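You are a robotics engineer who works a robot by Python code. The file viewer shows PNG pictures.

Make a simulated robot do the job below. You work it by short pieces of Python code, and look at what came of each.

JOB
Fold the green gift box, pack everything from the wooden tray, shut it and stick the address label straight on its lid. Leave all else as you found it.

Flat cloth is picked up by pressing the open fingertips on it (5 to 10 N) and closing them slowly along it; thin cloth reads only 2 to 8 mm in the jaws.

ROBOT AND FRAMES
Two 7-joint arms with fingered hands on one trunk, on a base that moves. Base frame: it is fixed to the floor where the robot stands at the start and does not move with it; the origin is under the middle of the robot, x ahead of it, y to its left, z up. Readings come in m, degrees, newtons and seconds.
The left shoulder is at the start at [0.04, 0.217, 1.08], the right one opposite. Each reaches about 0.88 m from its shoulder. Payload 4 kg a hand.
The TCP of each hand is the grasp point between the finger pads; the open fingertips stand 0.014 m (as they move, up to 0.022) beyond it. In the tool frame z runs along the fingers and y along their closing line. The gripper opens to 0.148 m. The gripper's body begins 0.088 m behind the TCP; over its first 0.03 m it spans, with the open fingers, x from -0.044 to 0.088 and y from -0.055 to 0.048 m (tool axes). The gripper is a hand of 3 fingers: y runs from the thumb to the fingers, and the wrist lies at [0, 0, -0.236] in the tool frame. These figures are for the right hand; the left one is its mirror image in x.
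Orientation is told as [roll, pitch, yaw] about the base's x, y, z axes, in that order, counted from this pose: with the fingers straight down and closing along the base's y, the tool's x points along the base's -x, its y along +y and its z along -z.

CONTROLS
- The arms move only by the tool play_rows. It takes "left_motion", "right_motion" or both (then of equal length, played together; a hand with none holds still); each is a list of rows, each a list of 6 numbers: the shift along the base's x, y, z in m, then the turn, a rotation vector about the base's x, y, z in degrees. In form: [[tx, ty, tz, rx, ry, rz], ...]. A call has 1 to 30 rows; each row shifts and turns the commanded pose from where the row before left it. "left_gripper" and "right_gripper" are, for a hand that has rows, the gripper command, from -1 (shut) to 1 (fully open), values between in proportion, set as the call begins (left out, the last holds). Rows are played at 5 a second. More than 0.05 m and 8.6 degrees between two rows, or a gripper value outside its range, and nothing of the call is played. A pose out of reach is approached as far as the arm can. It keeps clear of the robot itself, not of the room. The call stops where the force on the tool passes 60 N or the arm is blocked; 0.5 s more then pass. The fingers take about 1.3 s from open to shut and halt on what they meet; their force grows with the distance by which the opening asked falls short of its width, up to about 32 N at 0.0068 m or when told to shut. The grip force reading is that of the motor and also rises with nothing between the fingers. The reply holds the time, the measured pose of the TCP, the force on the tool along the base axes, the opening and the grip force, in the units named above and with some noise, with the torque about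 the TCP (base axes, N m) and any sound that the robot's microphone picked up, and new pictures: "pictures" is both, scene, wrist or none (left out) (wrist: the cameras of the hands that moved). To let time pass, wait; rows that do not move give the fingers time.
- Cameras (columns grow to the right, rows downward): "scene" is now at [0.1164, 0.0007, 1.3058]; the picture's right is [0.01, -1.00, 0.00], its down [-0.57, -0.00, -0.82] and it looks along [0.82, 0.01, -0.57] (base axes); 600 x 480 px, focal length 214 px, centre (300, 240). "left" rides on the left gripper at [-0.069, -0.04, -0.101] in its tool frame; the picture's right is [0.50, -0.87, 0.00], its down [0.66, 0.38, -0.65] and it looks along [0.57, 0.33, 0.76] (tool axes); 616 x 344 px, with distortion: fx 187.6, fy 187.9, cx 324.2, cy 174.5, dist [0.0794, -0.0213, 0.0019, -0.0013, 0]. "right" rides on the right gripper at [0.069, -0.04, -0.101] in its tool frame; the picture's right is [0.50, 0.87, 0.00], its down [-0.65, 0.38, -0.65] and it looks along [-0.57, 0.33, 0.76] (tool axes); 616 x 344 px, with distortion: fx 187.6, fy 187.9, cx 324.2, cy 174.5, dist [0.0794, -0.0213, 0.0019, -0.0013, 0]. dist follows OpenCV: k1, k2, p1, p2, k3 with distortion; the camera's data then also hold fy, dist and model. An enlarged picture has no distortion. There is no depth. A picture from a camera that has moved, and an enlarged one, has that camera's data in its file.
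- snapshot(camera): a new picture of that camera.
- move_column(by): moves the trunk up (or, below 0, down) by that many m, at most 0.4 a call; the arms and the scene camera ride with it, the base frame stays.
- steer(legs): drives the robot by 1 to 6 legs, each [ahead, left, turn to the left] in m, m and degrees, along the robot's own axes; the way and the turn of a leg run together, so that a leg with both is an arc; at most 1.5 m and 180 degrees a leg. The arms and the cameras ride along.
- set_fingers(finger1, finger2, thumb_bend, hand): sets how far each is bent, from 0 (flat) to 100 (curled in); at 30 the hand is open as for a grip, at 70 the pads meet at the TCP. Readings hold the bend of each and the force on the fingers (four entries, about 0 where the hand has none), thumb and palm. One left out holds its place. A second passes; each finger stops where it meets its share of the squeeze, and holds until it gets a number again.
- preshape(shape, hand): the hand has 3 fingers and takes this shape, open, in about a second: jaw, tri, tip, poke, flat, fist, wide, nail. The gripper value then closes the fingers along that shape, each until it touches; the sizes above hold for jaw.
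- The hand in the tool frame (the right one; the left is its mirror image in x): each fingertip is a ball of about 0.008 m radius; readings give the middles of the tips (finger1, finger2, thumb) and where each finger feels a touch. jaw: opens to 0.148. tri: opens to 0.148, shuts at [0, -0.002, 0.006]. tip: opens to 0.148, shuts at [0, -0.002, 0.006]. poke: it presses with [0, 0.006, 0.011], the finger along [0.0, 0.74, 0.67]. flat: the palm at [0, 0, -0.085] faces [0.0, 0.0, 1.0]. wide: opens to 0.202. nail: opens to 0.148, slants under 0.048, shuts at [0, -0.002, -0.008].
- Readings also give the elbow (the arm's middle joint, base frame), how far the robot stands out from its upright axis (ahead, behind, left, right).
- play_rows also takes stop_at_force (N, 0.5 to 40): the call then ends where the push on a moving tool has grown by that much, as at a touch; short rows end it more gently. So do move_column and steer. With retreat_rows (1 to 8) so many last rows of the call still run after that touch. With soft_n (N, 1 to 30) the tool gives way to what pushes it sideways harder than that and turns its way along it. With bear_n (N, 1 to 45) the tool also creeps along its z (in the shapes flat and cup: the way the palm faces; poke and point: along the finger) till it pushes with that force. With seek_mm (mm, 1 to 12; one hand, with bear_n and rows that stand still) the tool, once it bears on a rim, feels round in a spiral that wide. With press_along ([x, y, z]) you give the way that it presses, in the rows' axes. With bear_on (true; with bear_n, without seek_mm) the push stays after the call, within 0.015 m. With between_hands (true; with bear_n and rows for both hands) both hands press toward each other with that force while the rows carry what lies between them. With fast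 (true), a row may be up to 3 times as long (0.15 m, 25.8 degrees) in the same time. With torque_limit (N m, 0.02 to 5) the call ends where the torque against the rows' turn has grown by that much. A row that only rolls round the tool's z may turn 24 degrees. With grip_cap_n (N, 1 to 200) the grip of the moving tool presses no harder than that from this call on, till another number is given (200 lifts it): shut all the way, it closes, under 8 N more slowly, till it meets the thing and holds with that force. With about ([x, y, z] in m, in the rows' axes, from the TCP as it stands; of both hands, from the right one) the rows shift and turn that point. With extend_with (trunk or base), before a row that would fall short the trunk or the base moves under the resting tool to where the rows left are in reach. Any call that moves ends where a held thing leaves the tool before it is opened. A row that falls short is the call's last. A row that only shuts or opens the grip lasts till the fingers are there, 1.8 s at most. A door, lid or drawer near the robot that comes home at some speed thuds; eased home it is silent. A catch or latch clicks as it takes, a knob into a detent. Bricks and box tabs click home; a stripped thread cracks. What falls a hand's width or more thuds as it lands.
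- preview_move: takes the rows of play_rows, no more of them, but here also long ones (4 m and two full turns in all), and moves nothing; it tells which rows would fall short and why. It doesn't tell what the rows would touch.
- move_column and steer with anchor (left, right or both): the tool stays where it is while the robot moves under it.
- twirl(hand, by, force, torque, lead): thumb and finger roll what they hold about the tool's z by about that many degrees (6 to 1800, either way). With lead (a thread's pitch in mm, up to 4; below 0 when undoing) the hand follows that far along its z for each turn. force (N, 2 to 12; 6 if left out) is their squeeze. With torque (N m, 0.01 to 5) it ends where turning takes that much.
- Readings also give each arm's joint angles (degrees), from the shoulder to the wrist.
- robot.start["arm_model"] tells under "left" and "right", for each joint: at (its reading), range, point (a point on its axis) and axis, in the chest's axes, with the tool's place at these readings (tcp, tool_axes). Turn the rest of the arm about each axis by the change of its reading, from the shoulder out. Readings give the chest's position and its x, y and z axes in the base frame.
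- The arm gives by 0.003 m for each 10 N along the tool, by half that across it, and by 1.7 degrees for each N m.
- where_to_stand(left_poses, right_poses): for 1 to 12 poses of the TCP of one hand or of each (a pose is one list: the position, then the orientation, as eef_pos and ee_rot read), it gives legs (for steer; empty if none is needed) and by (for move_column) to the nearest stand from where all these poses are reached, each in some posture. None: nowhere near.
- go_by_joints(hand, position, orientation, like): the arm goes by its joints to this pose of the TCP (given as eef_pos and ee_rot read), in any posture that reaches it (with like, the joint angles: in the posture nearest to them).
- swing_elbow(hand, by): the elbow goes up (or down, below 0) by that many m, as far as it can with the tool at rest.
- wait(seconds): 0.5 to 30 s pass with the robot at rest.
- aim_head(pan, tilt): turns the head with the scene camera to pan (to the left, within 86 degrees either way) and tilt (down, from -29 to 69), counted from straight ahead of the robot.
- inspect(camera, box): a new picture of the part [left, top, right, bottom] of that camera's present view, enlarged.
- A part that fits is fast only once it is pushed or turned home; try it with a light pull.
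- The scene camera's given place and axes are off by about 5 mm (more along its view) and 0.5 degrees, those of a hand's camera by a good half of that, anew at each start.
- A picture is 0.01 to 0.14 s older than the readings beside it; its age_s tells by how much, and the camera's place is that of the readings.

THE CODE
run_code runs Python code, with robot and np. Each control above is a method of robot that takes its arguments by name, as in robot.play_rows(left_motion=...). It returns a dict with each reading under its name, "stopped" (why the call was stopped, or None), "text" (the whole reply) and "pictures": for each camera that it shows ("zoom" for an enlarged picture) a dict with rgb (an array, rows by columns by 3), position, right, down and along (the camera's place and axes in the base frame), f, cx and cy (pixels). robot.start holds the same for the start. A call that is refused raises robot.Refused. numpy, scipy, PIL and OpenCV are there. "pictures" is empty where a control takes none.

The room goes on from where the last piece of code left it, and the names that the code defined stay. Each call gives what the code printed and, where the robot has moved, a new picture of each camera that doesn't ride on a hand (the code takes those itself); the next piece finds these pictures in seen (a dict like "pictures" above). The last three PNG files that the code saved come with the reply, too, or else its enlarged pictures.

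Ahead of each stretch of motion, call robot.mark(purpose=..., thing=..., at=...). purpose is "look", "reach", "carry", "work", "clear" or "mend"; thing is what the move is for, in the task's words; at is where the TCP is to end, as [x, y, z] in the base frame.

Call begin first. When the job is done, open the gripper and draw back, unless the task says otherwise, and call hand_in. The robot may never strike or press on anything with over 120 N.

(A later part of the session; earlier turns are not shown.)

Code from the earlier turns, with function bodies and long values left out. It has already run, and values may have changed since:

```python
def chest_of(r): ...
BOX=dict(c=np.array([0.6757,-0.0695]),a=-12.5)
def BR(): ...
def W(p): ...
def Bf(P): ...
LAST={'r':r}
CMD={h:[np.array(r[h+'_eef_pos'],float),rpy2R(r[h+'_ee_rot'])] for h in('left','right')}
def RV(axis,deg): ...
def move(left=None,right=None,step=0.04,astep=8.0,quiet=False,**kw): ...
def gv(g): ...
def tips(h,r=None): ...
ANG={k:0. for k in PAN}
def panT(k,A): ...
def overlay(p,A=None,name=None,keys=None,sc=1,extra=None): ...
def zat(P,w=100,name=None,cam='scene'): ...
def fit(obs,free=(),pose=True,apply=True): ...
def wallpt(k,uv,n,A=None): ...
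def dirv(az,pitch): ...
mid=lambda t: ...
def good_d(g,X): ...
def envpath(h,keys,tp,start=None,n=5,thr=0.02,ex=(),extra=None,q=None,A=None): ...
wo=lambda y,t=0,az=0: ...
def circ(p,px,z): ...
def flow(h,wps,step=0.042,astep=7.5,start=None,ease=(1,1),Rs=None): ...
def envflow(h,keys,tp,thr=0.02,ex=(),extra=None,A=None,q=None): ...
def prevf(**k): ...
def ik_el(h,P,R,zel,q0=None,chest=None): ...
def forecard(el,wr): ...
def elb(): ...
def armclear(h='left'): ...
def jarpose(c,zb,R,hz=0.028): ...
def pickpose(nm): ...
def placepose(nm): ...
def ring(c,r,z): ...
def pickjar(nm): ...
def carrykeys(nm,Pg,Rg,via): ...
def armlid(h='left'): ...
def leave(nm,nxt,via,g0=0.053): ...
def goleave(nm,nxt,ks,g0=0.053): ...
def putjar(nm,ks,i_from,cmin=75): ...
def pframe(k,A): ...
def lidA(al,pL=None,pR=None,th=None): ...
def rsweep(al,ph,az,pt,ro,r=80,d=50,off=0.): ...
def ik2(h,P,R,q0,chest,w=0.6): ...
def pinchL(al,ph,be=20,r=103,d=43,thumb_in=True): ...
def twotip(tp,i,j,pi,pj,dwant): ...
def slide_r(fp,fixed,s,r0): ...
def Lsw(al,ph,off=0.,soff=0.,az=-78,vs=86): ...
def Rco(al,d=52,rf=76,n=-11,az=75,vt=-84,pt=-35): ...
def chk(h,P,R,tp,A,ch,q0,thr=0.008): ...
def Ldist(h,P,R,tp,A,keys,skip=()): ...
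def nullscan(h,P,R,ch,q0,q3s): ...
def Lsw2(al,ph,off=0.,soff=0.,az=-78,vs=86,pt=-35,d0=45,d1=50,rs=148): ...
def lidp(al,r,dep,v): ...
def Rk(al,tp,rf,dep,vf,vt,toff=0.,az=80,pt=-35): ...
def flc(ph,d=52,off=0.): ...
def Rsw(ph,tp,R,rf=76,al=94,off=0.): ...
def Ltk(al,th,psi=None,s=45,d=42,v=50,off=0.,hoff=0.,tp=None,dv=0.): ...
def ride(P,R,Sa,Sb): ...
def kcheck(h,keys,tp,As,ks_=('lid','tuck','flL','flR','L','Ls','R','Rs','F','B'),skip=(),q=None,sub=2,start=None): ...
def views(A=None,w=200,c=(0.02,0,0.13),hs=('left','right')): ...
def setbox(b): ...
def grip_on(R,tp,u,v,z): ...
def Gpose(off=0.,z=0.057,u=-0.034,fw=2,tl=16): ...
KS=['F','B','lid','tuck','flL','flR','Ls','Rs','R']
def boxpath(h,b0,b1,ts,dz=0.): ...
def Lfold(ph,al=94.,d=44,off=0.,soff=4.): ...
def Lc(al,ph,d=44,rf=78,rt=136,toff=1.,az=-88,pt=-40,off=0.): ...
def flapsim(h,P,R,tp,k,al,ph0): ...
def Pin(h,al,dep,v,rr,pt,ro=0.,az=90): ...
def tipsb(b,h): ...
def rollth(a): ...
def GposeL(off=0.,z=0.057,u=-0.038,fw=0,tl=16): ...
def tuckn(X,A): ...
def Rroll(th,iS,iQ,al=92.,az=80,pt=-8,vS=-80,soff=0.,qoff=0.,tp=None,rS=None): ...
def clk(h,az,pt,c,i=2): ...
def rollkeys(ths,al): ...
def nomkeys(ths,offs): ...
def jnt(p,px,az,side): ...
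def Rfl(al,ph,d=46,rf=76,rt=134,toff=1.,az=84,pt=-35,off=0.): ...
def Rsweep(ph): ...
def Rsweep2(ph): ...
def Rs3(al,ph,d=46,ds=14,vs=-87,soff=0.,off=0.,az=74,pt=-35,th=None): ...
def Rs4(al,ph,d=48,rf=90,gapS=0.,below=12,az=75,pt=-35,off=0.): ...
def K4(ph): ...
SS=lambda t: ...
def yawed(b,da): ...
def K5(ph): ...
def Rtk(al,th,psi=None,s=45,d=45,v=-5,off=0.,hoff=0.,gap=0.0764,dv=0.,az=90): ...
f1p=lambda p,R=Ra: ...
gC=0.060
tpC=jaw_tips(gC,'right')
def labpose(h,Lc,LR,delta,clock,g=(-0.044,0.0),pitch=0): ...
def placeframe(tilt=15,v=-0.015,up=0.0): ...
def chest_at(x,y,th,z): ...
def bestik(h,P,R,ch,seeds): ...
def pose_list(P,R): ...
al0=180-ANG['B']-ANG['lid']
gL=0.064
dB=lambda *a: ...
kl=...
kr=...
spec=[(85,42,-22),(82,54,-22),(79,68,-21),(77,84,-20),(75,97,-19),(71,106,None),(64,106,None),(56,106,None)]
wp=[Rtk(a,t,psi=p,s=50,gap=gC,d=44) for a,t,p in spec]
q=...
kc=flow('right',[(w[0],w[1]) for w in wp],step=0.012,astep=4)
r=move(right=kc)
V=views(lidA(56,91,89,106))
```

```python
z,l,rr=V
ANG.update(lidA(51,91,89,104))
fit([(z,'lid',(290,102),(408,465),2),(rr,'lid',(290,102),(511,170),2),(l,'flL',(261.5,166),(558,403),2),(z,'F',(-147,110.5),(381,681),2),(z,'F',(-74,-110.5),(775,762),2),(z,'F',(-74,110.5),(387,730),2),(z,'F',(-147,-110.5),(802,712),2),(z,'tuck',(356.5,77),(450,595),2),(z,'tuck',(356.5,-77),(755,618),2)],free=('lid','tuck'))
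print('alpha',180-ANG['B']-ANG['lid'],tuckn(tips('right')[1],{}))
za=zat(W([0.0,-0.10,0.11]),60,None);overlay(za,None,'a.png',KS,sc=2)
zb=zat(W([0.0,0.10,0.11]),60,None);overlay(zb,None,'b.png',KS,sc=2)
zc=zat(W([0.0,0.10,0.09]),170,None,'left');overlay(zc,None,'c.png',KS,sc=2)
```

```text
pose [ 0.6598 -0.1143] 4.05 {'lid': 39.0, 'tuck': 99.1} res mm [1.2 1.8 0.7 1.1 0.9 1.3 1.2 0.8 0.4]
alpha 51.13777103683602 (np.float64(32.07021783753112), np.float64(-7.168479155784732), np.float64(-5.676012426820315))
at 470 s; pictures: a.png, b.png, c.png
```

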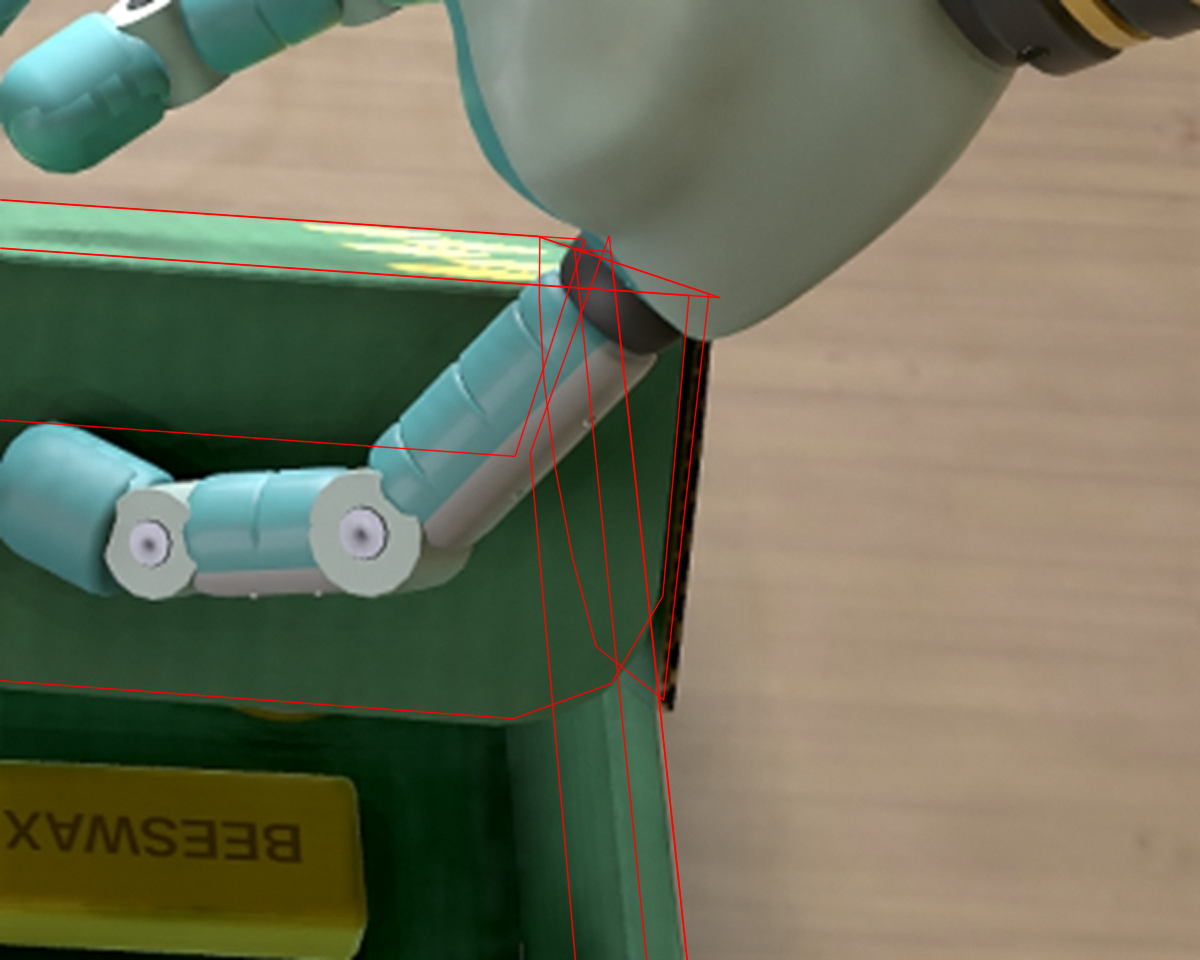

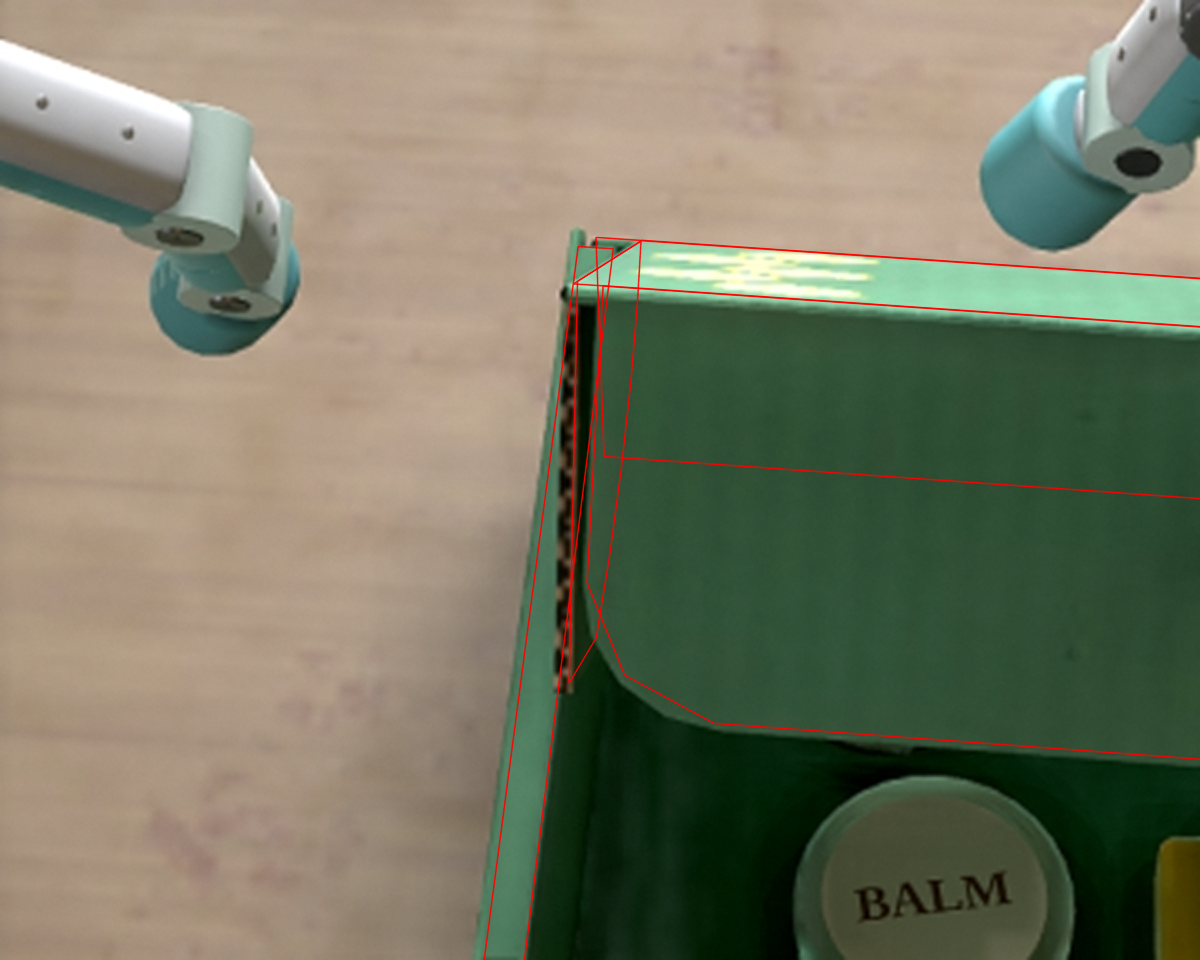

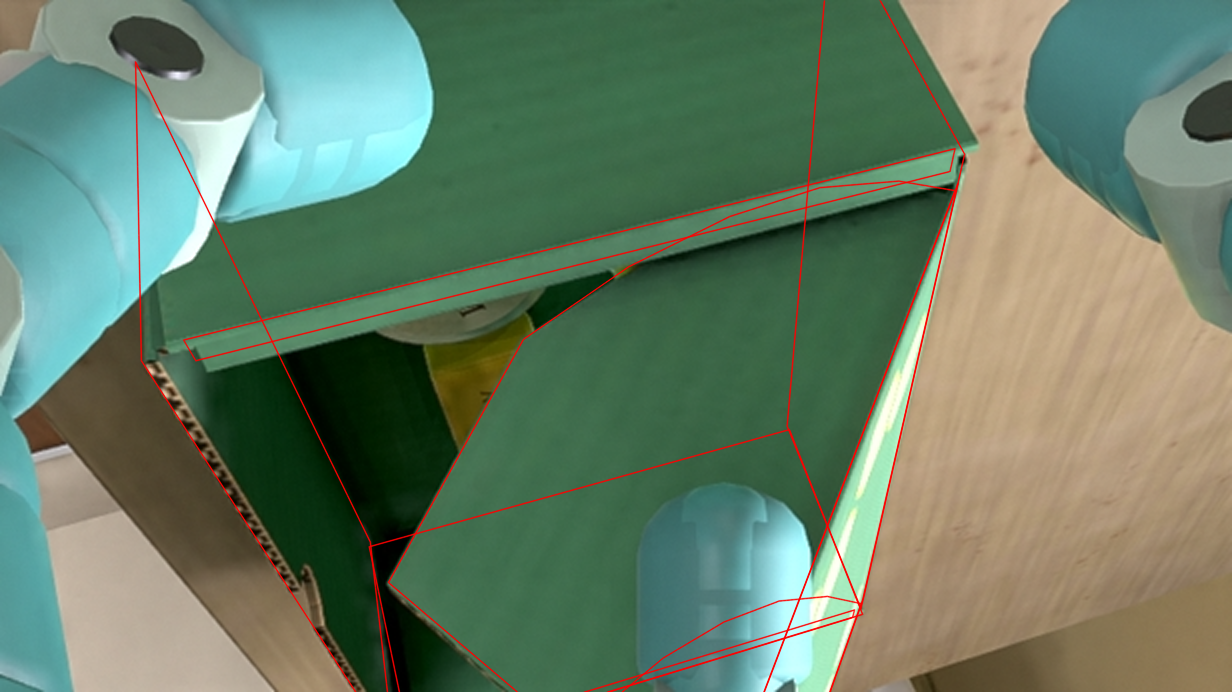

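```python
bC=dict(c=np.array([0.6606,-0.1157]),a=3.92);bM=dict(c=BOX['c'].copy(),a=BOX['a']);setbox(bC)
wp=[Rtk(a,106,s=50,gap=gC,d=44,off=o) for a,o in ((49,-1),(41,-2),(33,-2.5))]
q=np.array(LAST['r']['right_joint angles'])
for w in wp: q=chk('right',w[0],w[1],tpC,w[2],chest_of(LAST['r']),q,thr=0.009)
kc=flow('right',[(w[0],w[1]) for w in wp],step=0.010,astep=4);print(len(kc))
setbox(bM)
robot.mark(purpose='work',thing='lid with its tuck flap',at=[float(x) for x in kc[-1][0]])
r=move(right=kc)
print((Bf(tips('right'))*1000).round(1), r['right_touch'] if 'right_touch' in r else '')
V=views(lidA(28,91,89,103),w=140,c=(-0.01,0,0.09))
```

```text
[[13, -5, 161], [-52, -5, 151], [-26, 31, 199]] az 83 pt -39 {'f13-lid': 3, 'f1tip-lid': 0, 'thtip-lid': 8, 'f23-tuck': 2, 'f2tip-tuck': -1, 'thtip-tuck': 7}  q [70, 45, -96, 104, -86, 34, -60] 0
[[3, -5, 150], [-60, -5, 132], [-41, 31, 184]] az 77 pt -37 {'f13-lid': 3, 'f1tip-lid': 0, 'thtip-lid': 7, 'f22-tuck': 8, 'f23-tuck': 1, 'f2tip-tuck': -2, 'thtip-tuck': 7}  q [66, 46, -97, 109, -99, 26, -53] 0
[[-6, -5, 139], [-67, -5, 113], [-55, 30, 168]] az 73 pt -34 {'f13-lid': 3, 'f1tip-lid': 0, 'thtip-lid': 8, 'f22-tuck': 7, 'f23-tuck': 1, 'f2tip-tuck': -3, 'thtip-tuck': 7}  q [58, 48, -93, 111, -114, 21, -47] 0
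8
t 472.6 stopped: None
  > right joints allow a turn about the tool's z of: [290.0, -190.0]
right box mm [-44.3  -1.1 145.1] W [ 0.6157 -0.1185  0.9651] err [-0.8 -1.6  1.8] rot [-52.2, 23.8, -176.1] F(box) [-1.5 -0.3  2.2] gap 0.0603 gf 0.1 ff [1.1, 2.6, 0.0, 0.0, 0.1, 0.1]
   q [62.7, 48.4, -98.1, 112.6, -119.4, 18.5, -38.8] elbow [0.4724, -0.553, 1.2029]
[[ -5.3  -8.1 142.7]
 [-66.5  -9.5 113.7]
 [-54.5  27.3 168.4]] [[0.0279, 0.0225, 0.0076], [-0.0311, 0.0245, 0.0152], None]
at 473 s; pictures: scene, z.png, l.png, r.png
```

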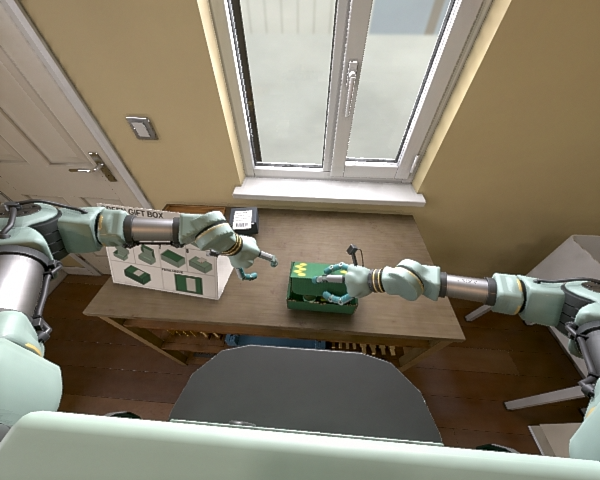

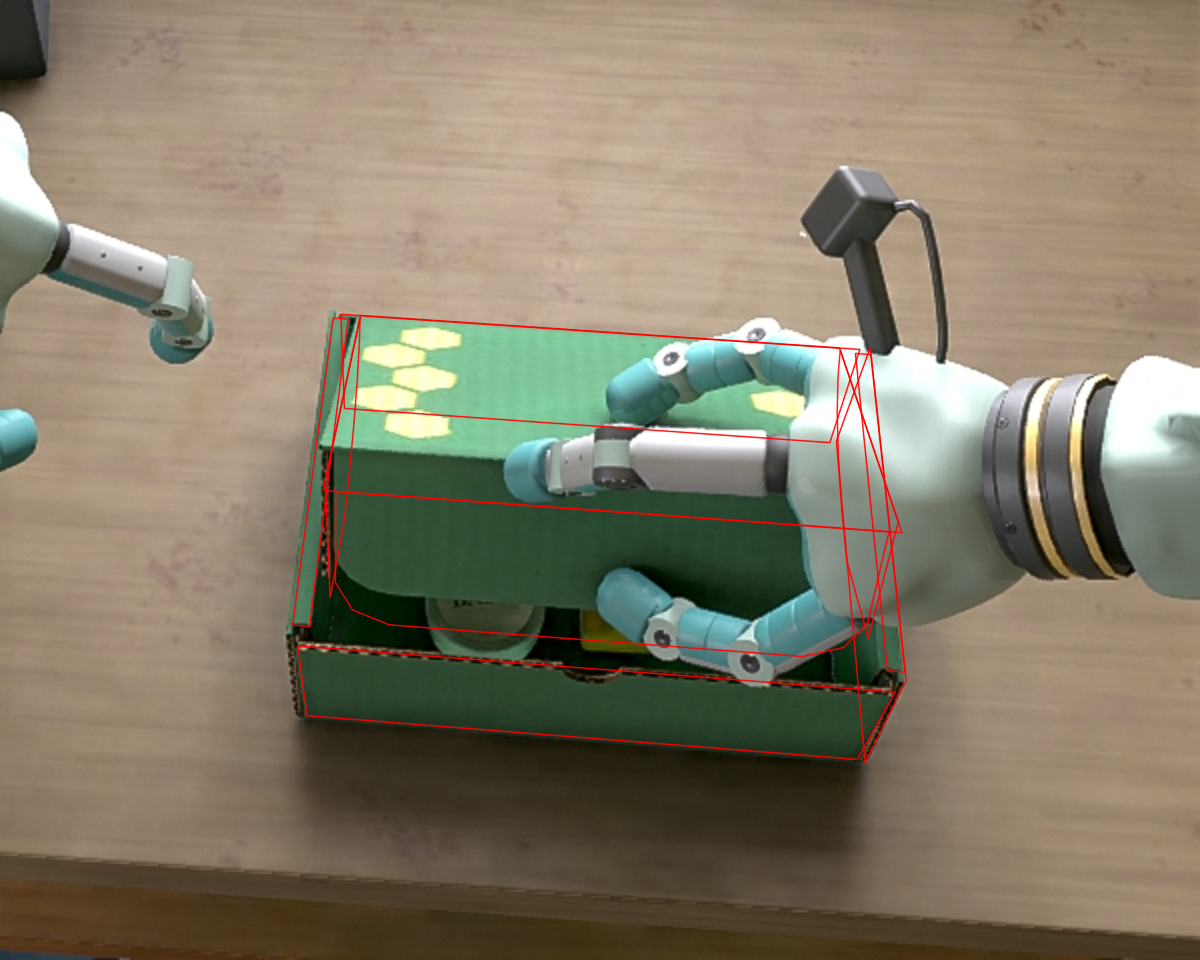

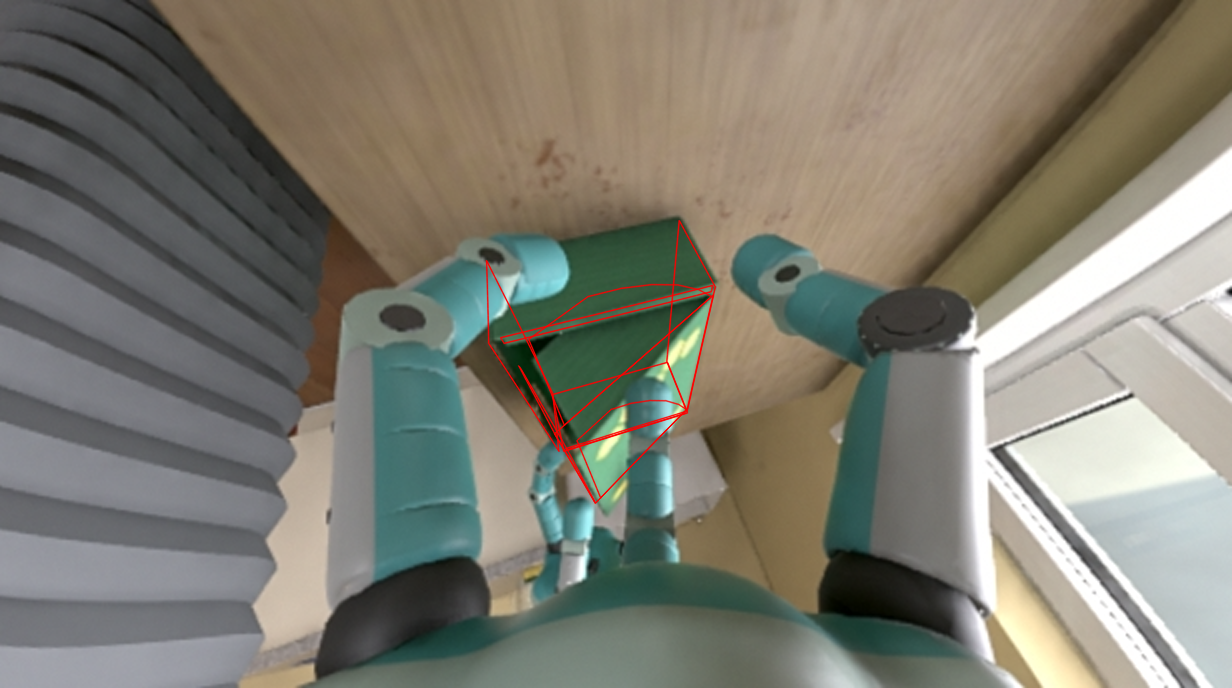

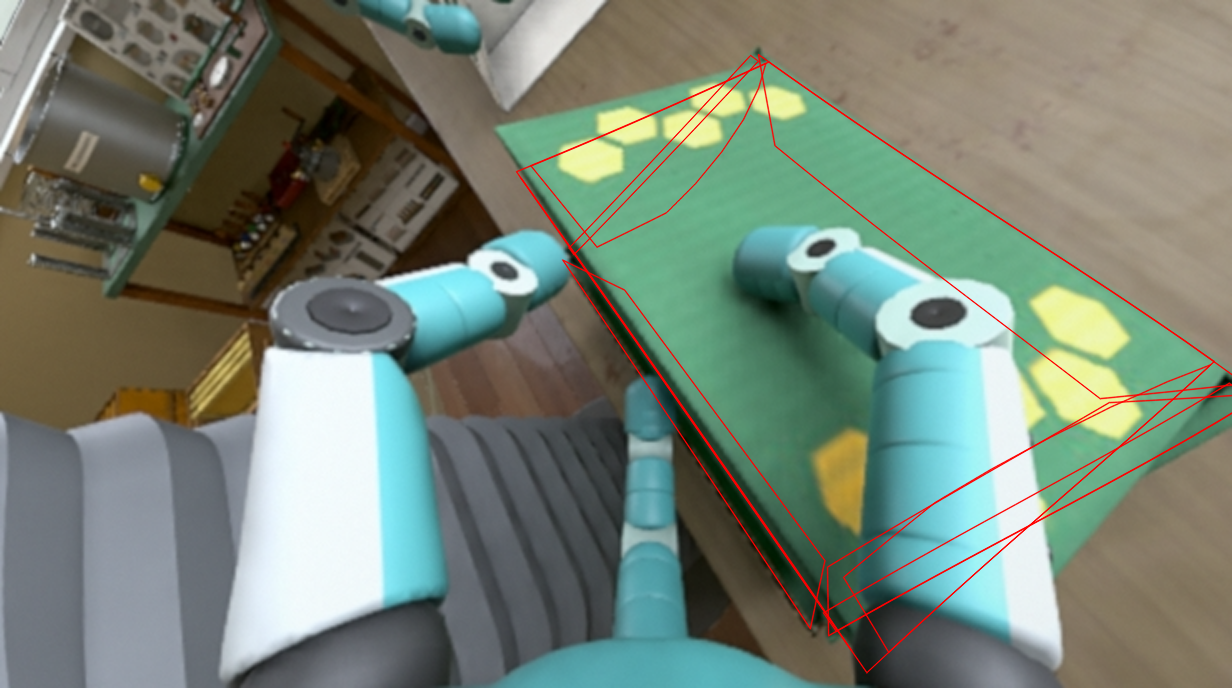

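```python
z,l,rr=V
ANG.update(lidA(35,91,89,107))
fit([(z,'lid',(290,102),(324,445),2),(rr,'lid',(290,102),(497,131),2),(z,'F',(-147,110.5),(296,644),2),(z,'F',(-74,-110.5),(858,760),2),(z,'F',(-74,110.5),(304,716),2),(z,'F',(-147,-110.5),(896,689),2),(z,'tuck',(356.5,77),(390,590),2),(l,'lid',(290,102),(607,511),2)],free=('lid','tuck'))
al=180-ANG['B']-ANG['lid'];print('alpha',al,tuckn(tips('right')[1],{}))
print('tip',wallpt('tuck',(356.5,0),-2.4)*1000,'F top',wallpt('F',(-147,0),0)*1000)
Rk,t=panT('lid',ANG);print('f1 in lid',((Bf(tips('right')[0])-t)@Rk)*1000-[146.5,0,0])
for a in (30,27,24,22): print(a,(wallpt('tuck',(356.5,0),-2.4,lidA(a))*1000).round(1))
overlay(z,None,'z.png',KS,sc=2)
zc=zat(W([-0.04,0.05,0.10]),120,None,'left');overlay(zc,None,'c.png',KS,sc=2)
```

```text
pose [ 0.6571 -0.1149] 5.12 {'lid': 49.0, 'tuck': 98.1} res mm [10.4  9.9  5.3  1.3  4.8  2.2  0.8 21.5]
alpha 41.122525727568146 (np.float64(62.60411360971705), np.float64(-7.914465914108231), np.float64(6.932143362778573))
tip [-72.2076   0.     114.452 ] F top [-79.6005   0.      74.7849]
f1 in lid [102.7909  -7.6698   1.1852]
30 [-77.2   0.   85.5]
27 [-77.5   0.   77.5]
24 [-77.5   0.   69.6]
22 [-77.2   0.   64.3]
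at 473 s; pictures: z.png, c.png
```

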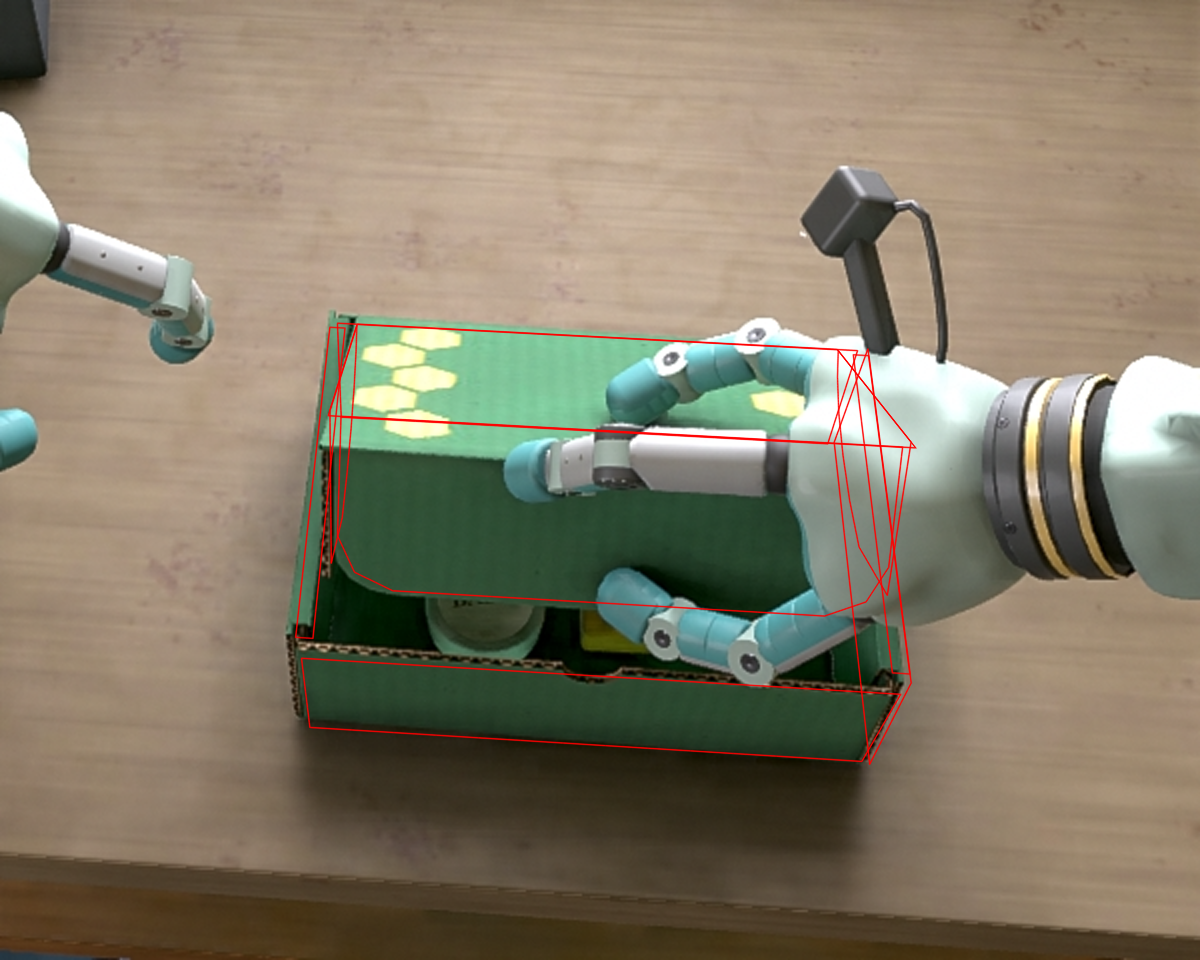

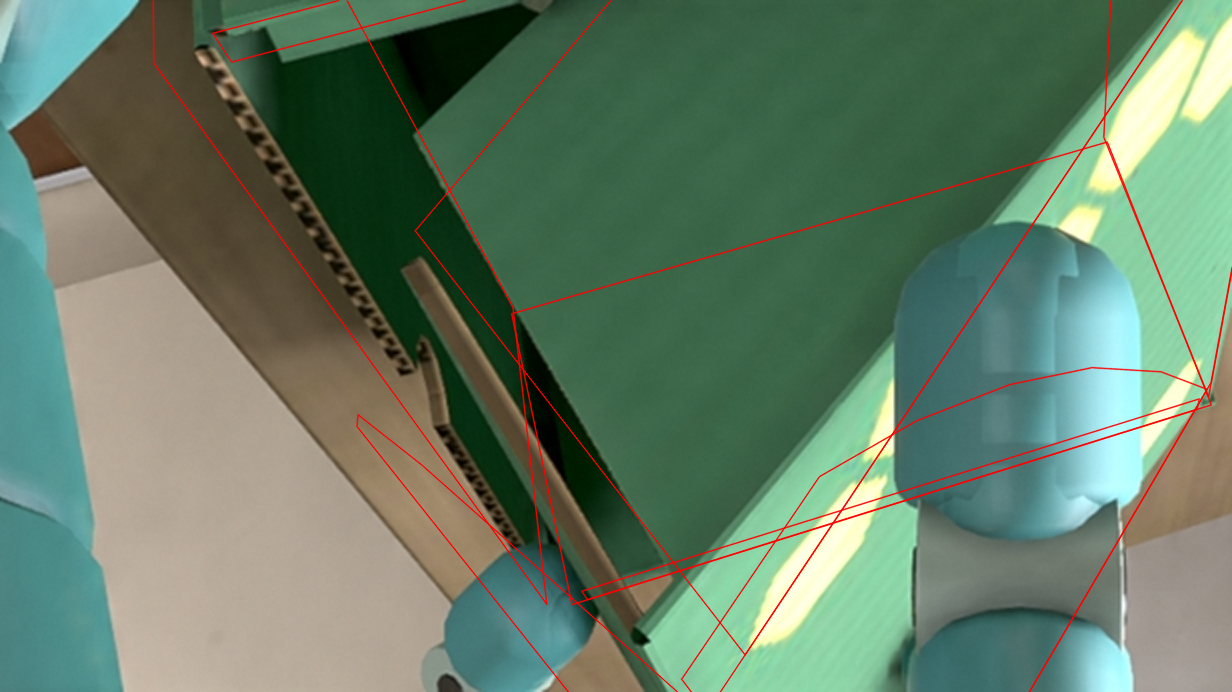

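```python
setbox(bM);ANG.update(lidA(35,91,89,107))
fit([(z,'lid',(290,102),(324,445),2),(rr,'lid',(290,102),(497,131),2),(z,'F',(-147,110.5),(296,644),2),(z,'F',(-74,-110.5),(858,760),2),(z,'F',(-74,110.5),(304,716),2),(z,'F',(-147,-110.5),(896,689),2),(z,'tuck',(356.5,77),(390,590),2),(zc,'lid',(290,102),(636,630),2),(zc,'flL',(261.5,166),(418,134),2),(zc,'F',(-147,110.5),(212,48),2),(zc,'tuck',(346,94),(420,256),2)],free=('lid','tuck'))
al=180-ANG['B']-ANG['lid'];print('alpha',al,tuckn(tips('right')[1],{}))
print('tip',wallpt('tuck',(356.5,0),-2.4)*1000,'F top',wallpt('F',(-147,0),0)*1000)
Rk,t=panT('lid',ANG);print('f1 in lid',((Bf(tips('right')[0])-t)@Rk)*1000-[146.5,0,0])
for a in (30,27,24,22): print(a,(wallpt('tuck',(356.5,0),-2.4,lidA(a))*1000).round(1))
_=overlay(zc,None,'c.png',KS,sc=2)
```

```text
pose [ 0.6599 -0.1143] 4.11 {'lid': 55.0, 'tuck': 107.5} res mm [0.2 2.1 0.8 0.7 1.  0.9 0.7 1.4 0.9 2.7 1.2]
alpha 35.141433465903276 (np.float64(48.458031864279064), np.float64(-9.465976453905084), np.float64(-7.205074655791324))
tip [-65.6276   0.      94.461 ] F top [-79.6005   0.      74.7849]
f1 in lid [104.366   -8.1405  -7.9589]
30 [-66.9   0.   81.9]
27 [-67.    0.   74.5]
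24 [-66.8   0.   67.1]
22 [-66.5   0.   62.2]
at 473 s; pictures: c.png
```

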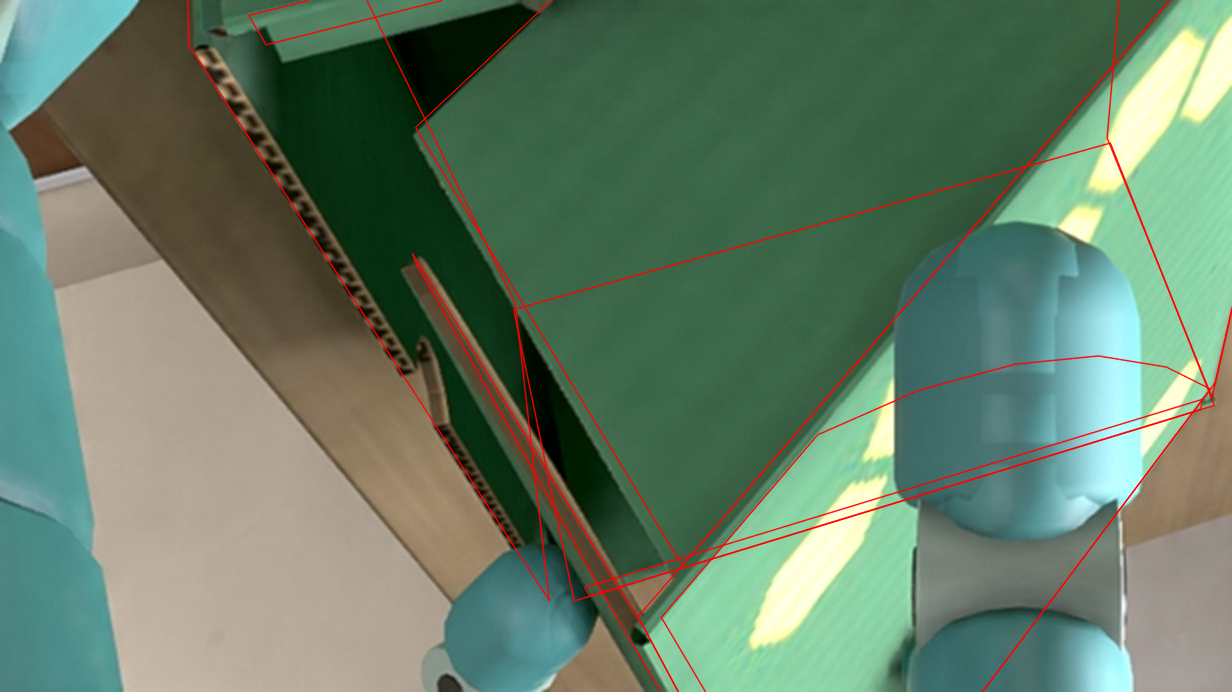

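```python
P0,Ra=CMD['right'];Hg=W(wallpt('lid',(146.5,0),0));ax=BR()@np.array([0,-1.,0])
def rig(da):
    Q=RV(ax,da);return Hg+Q@(P0-Hg),Q@Ra
print((Bf(rig(10)[0]+tpC@rig(10)[1].T)*1000).round())
def fin(a,z2,s):
    P,R=rig(al-a);f=Bf(P+R@tpC[0]);sp=np.linalg.norm(tpC[0]-tpC[1]);dz=z2/1e3-f[2]
    g=f+np.array([-np.sqrt(sp**2-dz**2),0,dz]);return twotip(tpC,0,1,f,g,dirv(90,-(90-s)))
wp=[rig(al-30),fin(25,87.5,49),fin(21,87,48),fin(15,88,47),fin(8,89,46),fin(1,91,45),fin(-4,90,45)]
q=np.array(LAST['r']['right_joint angles'])
for w,a,t in zip(wp,(30,25,21,15,8,1,-2),(107,106,97,92,90,88,88)): q=chk('right',w[0],w[1],tpC,lidA(a,91,90,t),chest_of(LAST['r']),q,thr=0.008)
kc=flow('right',wp,step=0.008,astep=3.5);print(len(kc));prevf(right=kc)
```

```text
[[-16.  -6. 125.]
 [-71.  -6.  88.]
 [-68.  28. 144.]]
[[-11, -6, 132], [-69, -6, 100], [-62, 28, 156]] az 69 pt -32 {'f12-lid': 6, 'f13-lid': 0, 'f1tip-lid': -4, 'thtip-lid': 6, 'f22-tuck': 8, 'f23-tuck': 1, 'f2tip-tuck': -3, 'thtip-tuck': 4}  q [55, 48, -93, 112, -129, 18, -38] 0
[[-16, -6, 124], [-70, -6, 88], [-69, 27, 144]] az 68 pt -29 {'f22-F': 8, 'f23-F': 7, 'f2tip-F': 7, 'f12-lid': 6, 'f13-lid': 0, 'f1tip-lid': -4, 'thtip-lid': 7, 'f22-tuck': 6, 'f23-tuck': 0, 'f2tip-tuck': -4, 'thtip-tuck': 6}  q [50, 49, -91, 111, -133, 13, -39] 0
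[[-19, -6, 118], [-77, -6, 87], [-69, 29, 142]] az 70 pt -33 {'f23-F': 6, 'f2tip-F': 4, 'f12-lid': 7, 'f13-lid': 0, 'f1tip-lid': -4, 'f22-tuck': 7, 'f23-tuck': 1, 'f2tip-tuck': -3}  q [53, 48, -91, 112, -132, 19, -37] 0
[[-23, -6, 108], [-86, -6, 88], [-68, 31, 139]] az 75 pt -39 {'f2tip-F': 5, 'f13-lid': 1, 'f1tip-lid': -4, 'f2tip-tuck': 5}  q [59, 46, -95, 111, -120, 26, -40] 0
[[-27, -6, 96], [-92, -6, 89], [-64, 33, 133]] az 84 pt -44 {'f13-lid': 1, 'f1tip-lid': -4}  q [61, 44, -94, 106, -102, 35, -50] 0
[[-28, -6, 83], [-94, -6, 91], [-56, 34, 127]] az 97 pt -44 {'f12-lid': 7, 'f13-lid': 0, 'f1tip-lid': -4}  q [61, 40, -91, 97, -88, 47, -61] 0
[[-29, -6, 74], [-93, -6, 90], [-51, 33, 122]] az 103 pt -43 {'f12-lid': 2, 'f13-lid': -4, 'f1tip-lid': -7}  q [60, 38, -90, 90, -81, 54, -68] 0
19
every row is in reach
at 473 s; pictures: scene
```

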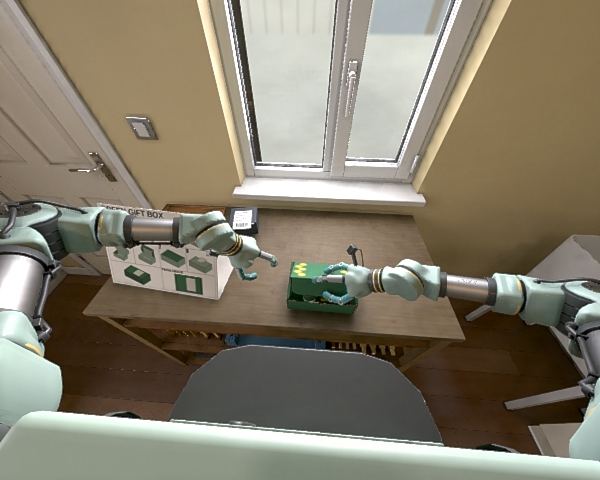

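```python
wp=[rig(al-30),fin(25,87.5,49),fin(21,87,48),fin(15,88,47),fin(8,88,46),fin(1,86,45),fin(-4,80,45)]
kc=flow('right',wp,step=0.008,astep=3.5)
robot.mark(purpose='work',thing='lid, pressed shut',at=[float(x) for x in kc[-1][0]])
r=move(right=kc,stop_at_force=6)
print((Bf(tips('right'))*1000).round(1), r['right_touch'] if 'right_touch' in r else '')
V=views(lidA(0,91,90,88),w=140,c=(-0.01,0,0.07))
```

```text
t 477.2 stopped: stopped in row 17 (right hand): the force on the tool changed by as much as was asked; the commanded pose now lies on the row's line, as far along as the tool got
  > right joints allow a turn about the tool's z of: [310.0, -110.0]
  > stopped in row 17 (right hand): the force on the tool changed by as much as was asked; the commanded pose now lies on the row's line, as far along as the tool got
right box mm [-60.8   2.  100.9] W [ 0.5991 -0.1166  0.9209] err [0. 0. 0.] rot [-45.2, -4.2, -176.3] F(box) [-1.2 -1.3  4.9] gap 0.0594 gf 0.1 ff [5.2, 0.0, 0.0, 0.1, 0.0, 0.0]
   q [66.2, 40.8, -100.7, 99.6, -85.1, 37.4, -58.0] elbow [0.508, -0.5127, 1.2022]
[[-31.2  -6.9  82.4]
 [-94.1  -7.6  85.9]
 [-59.   33.3 122.7]] [[0.0276, 0.0221, 0.0139], None, None]
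at 477 s; pictures: scene, z.png, l.png, r.png
```

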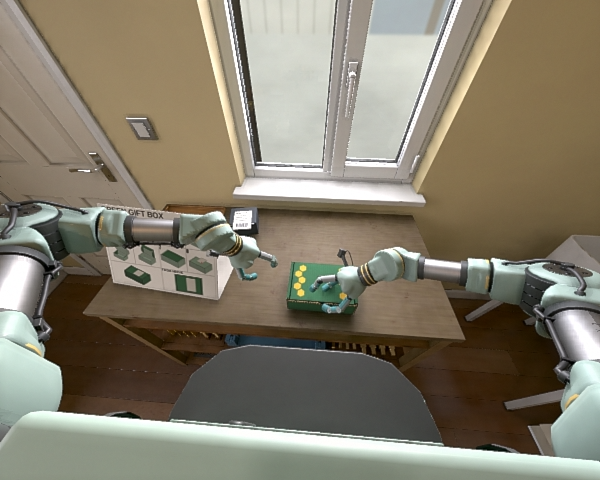

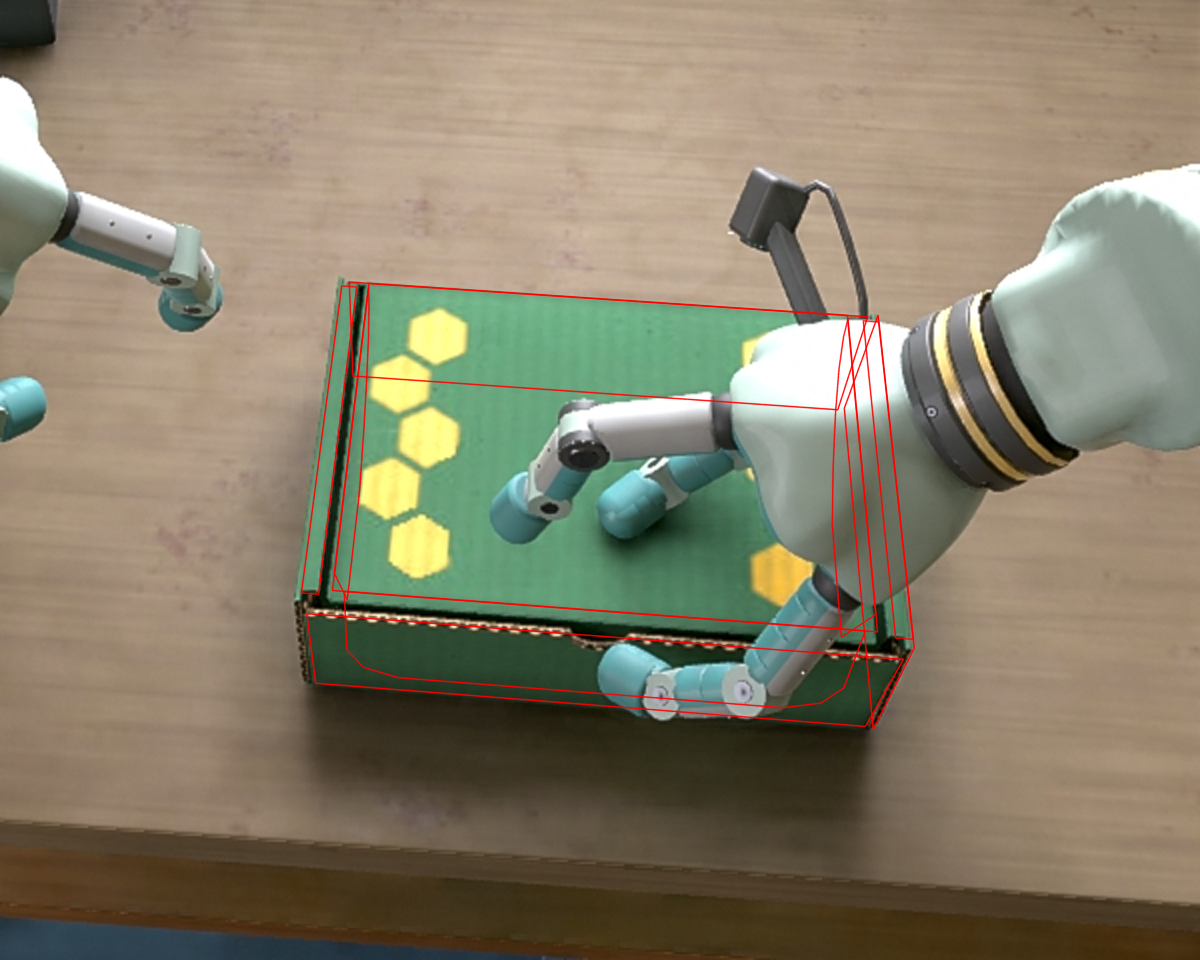

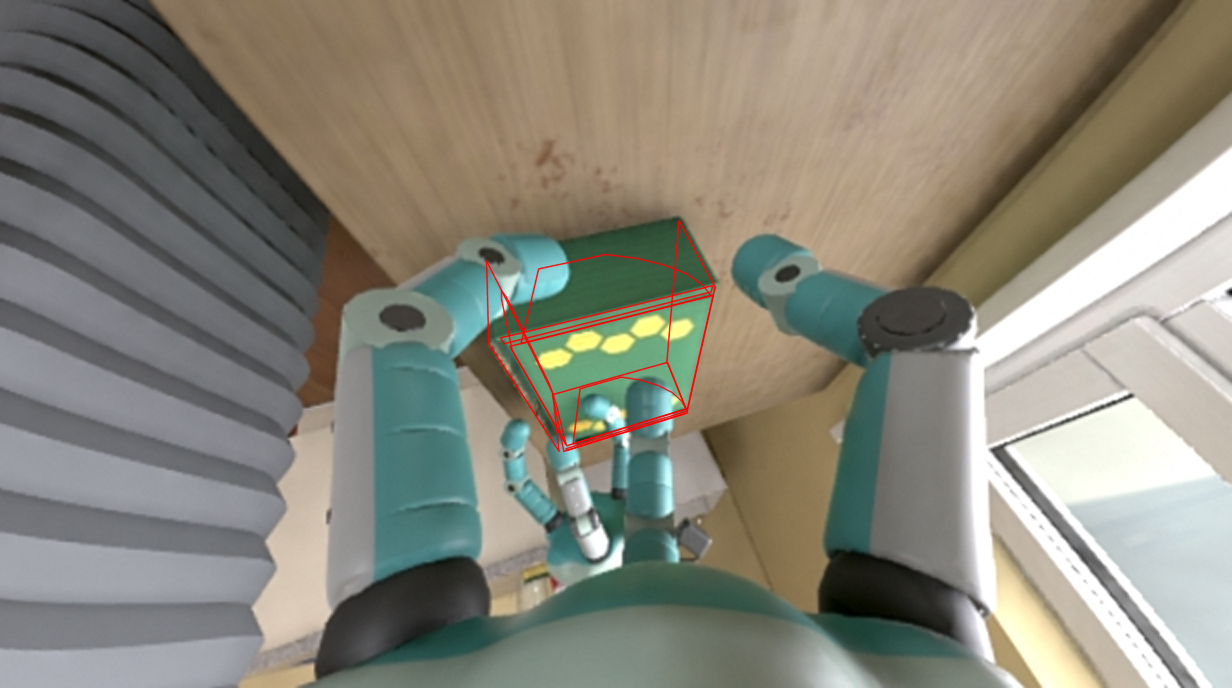

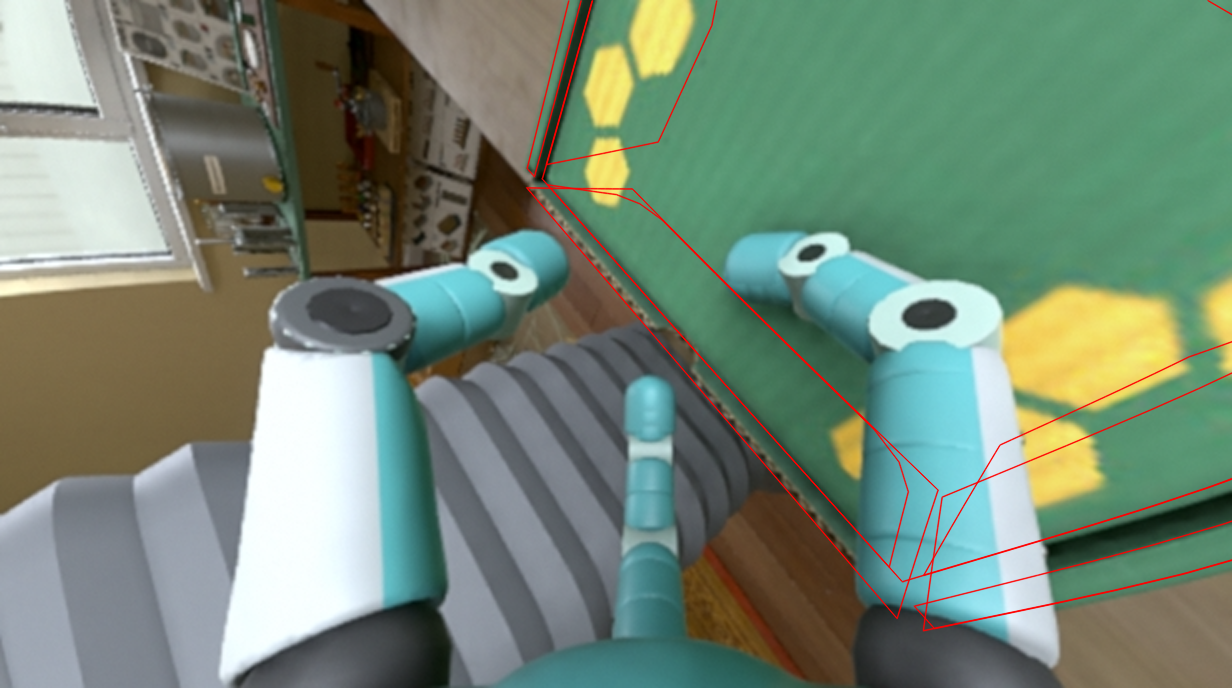

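```python
za=zat(W([-0.06,0.09,0.07]),36,None);overlay(za,lidA(0,91,90,88),'a.png',['lid','F','Ls'],sc=2)
zc=zat(W([-0.04,0.09,0.075]),90,None,'left');overlay(zc,lidA(0,91,90,88),'c.png',['lid','F','Ls'],sc=2)
```

```text
at 477 s; pictures: a.png, c.png
```

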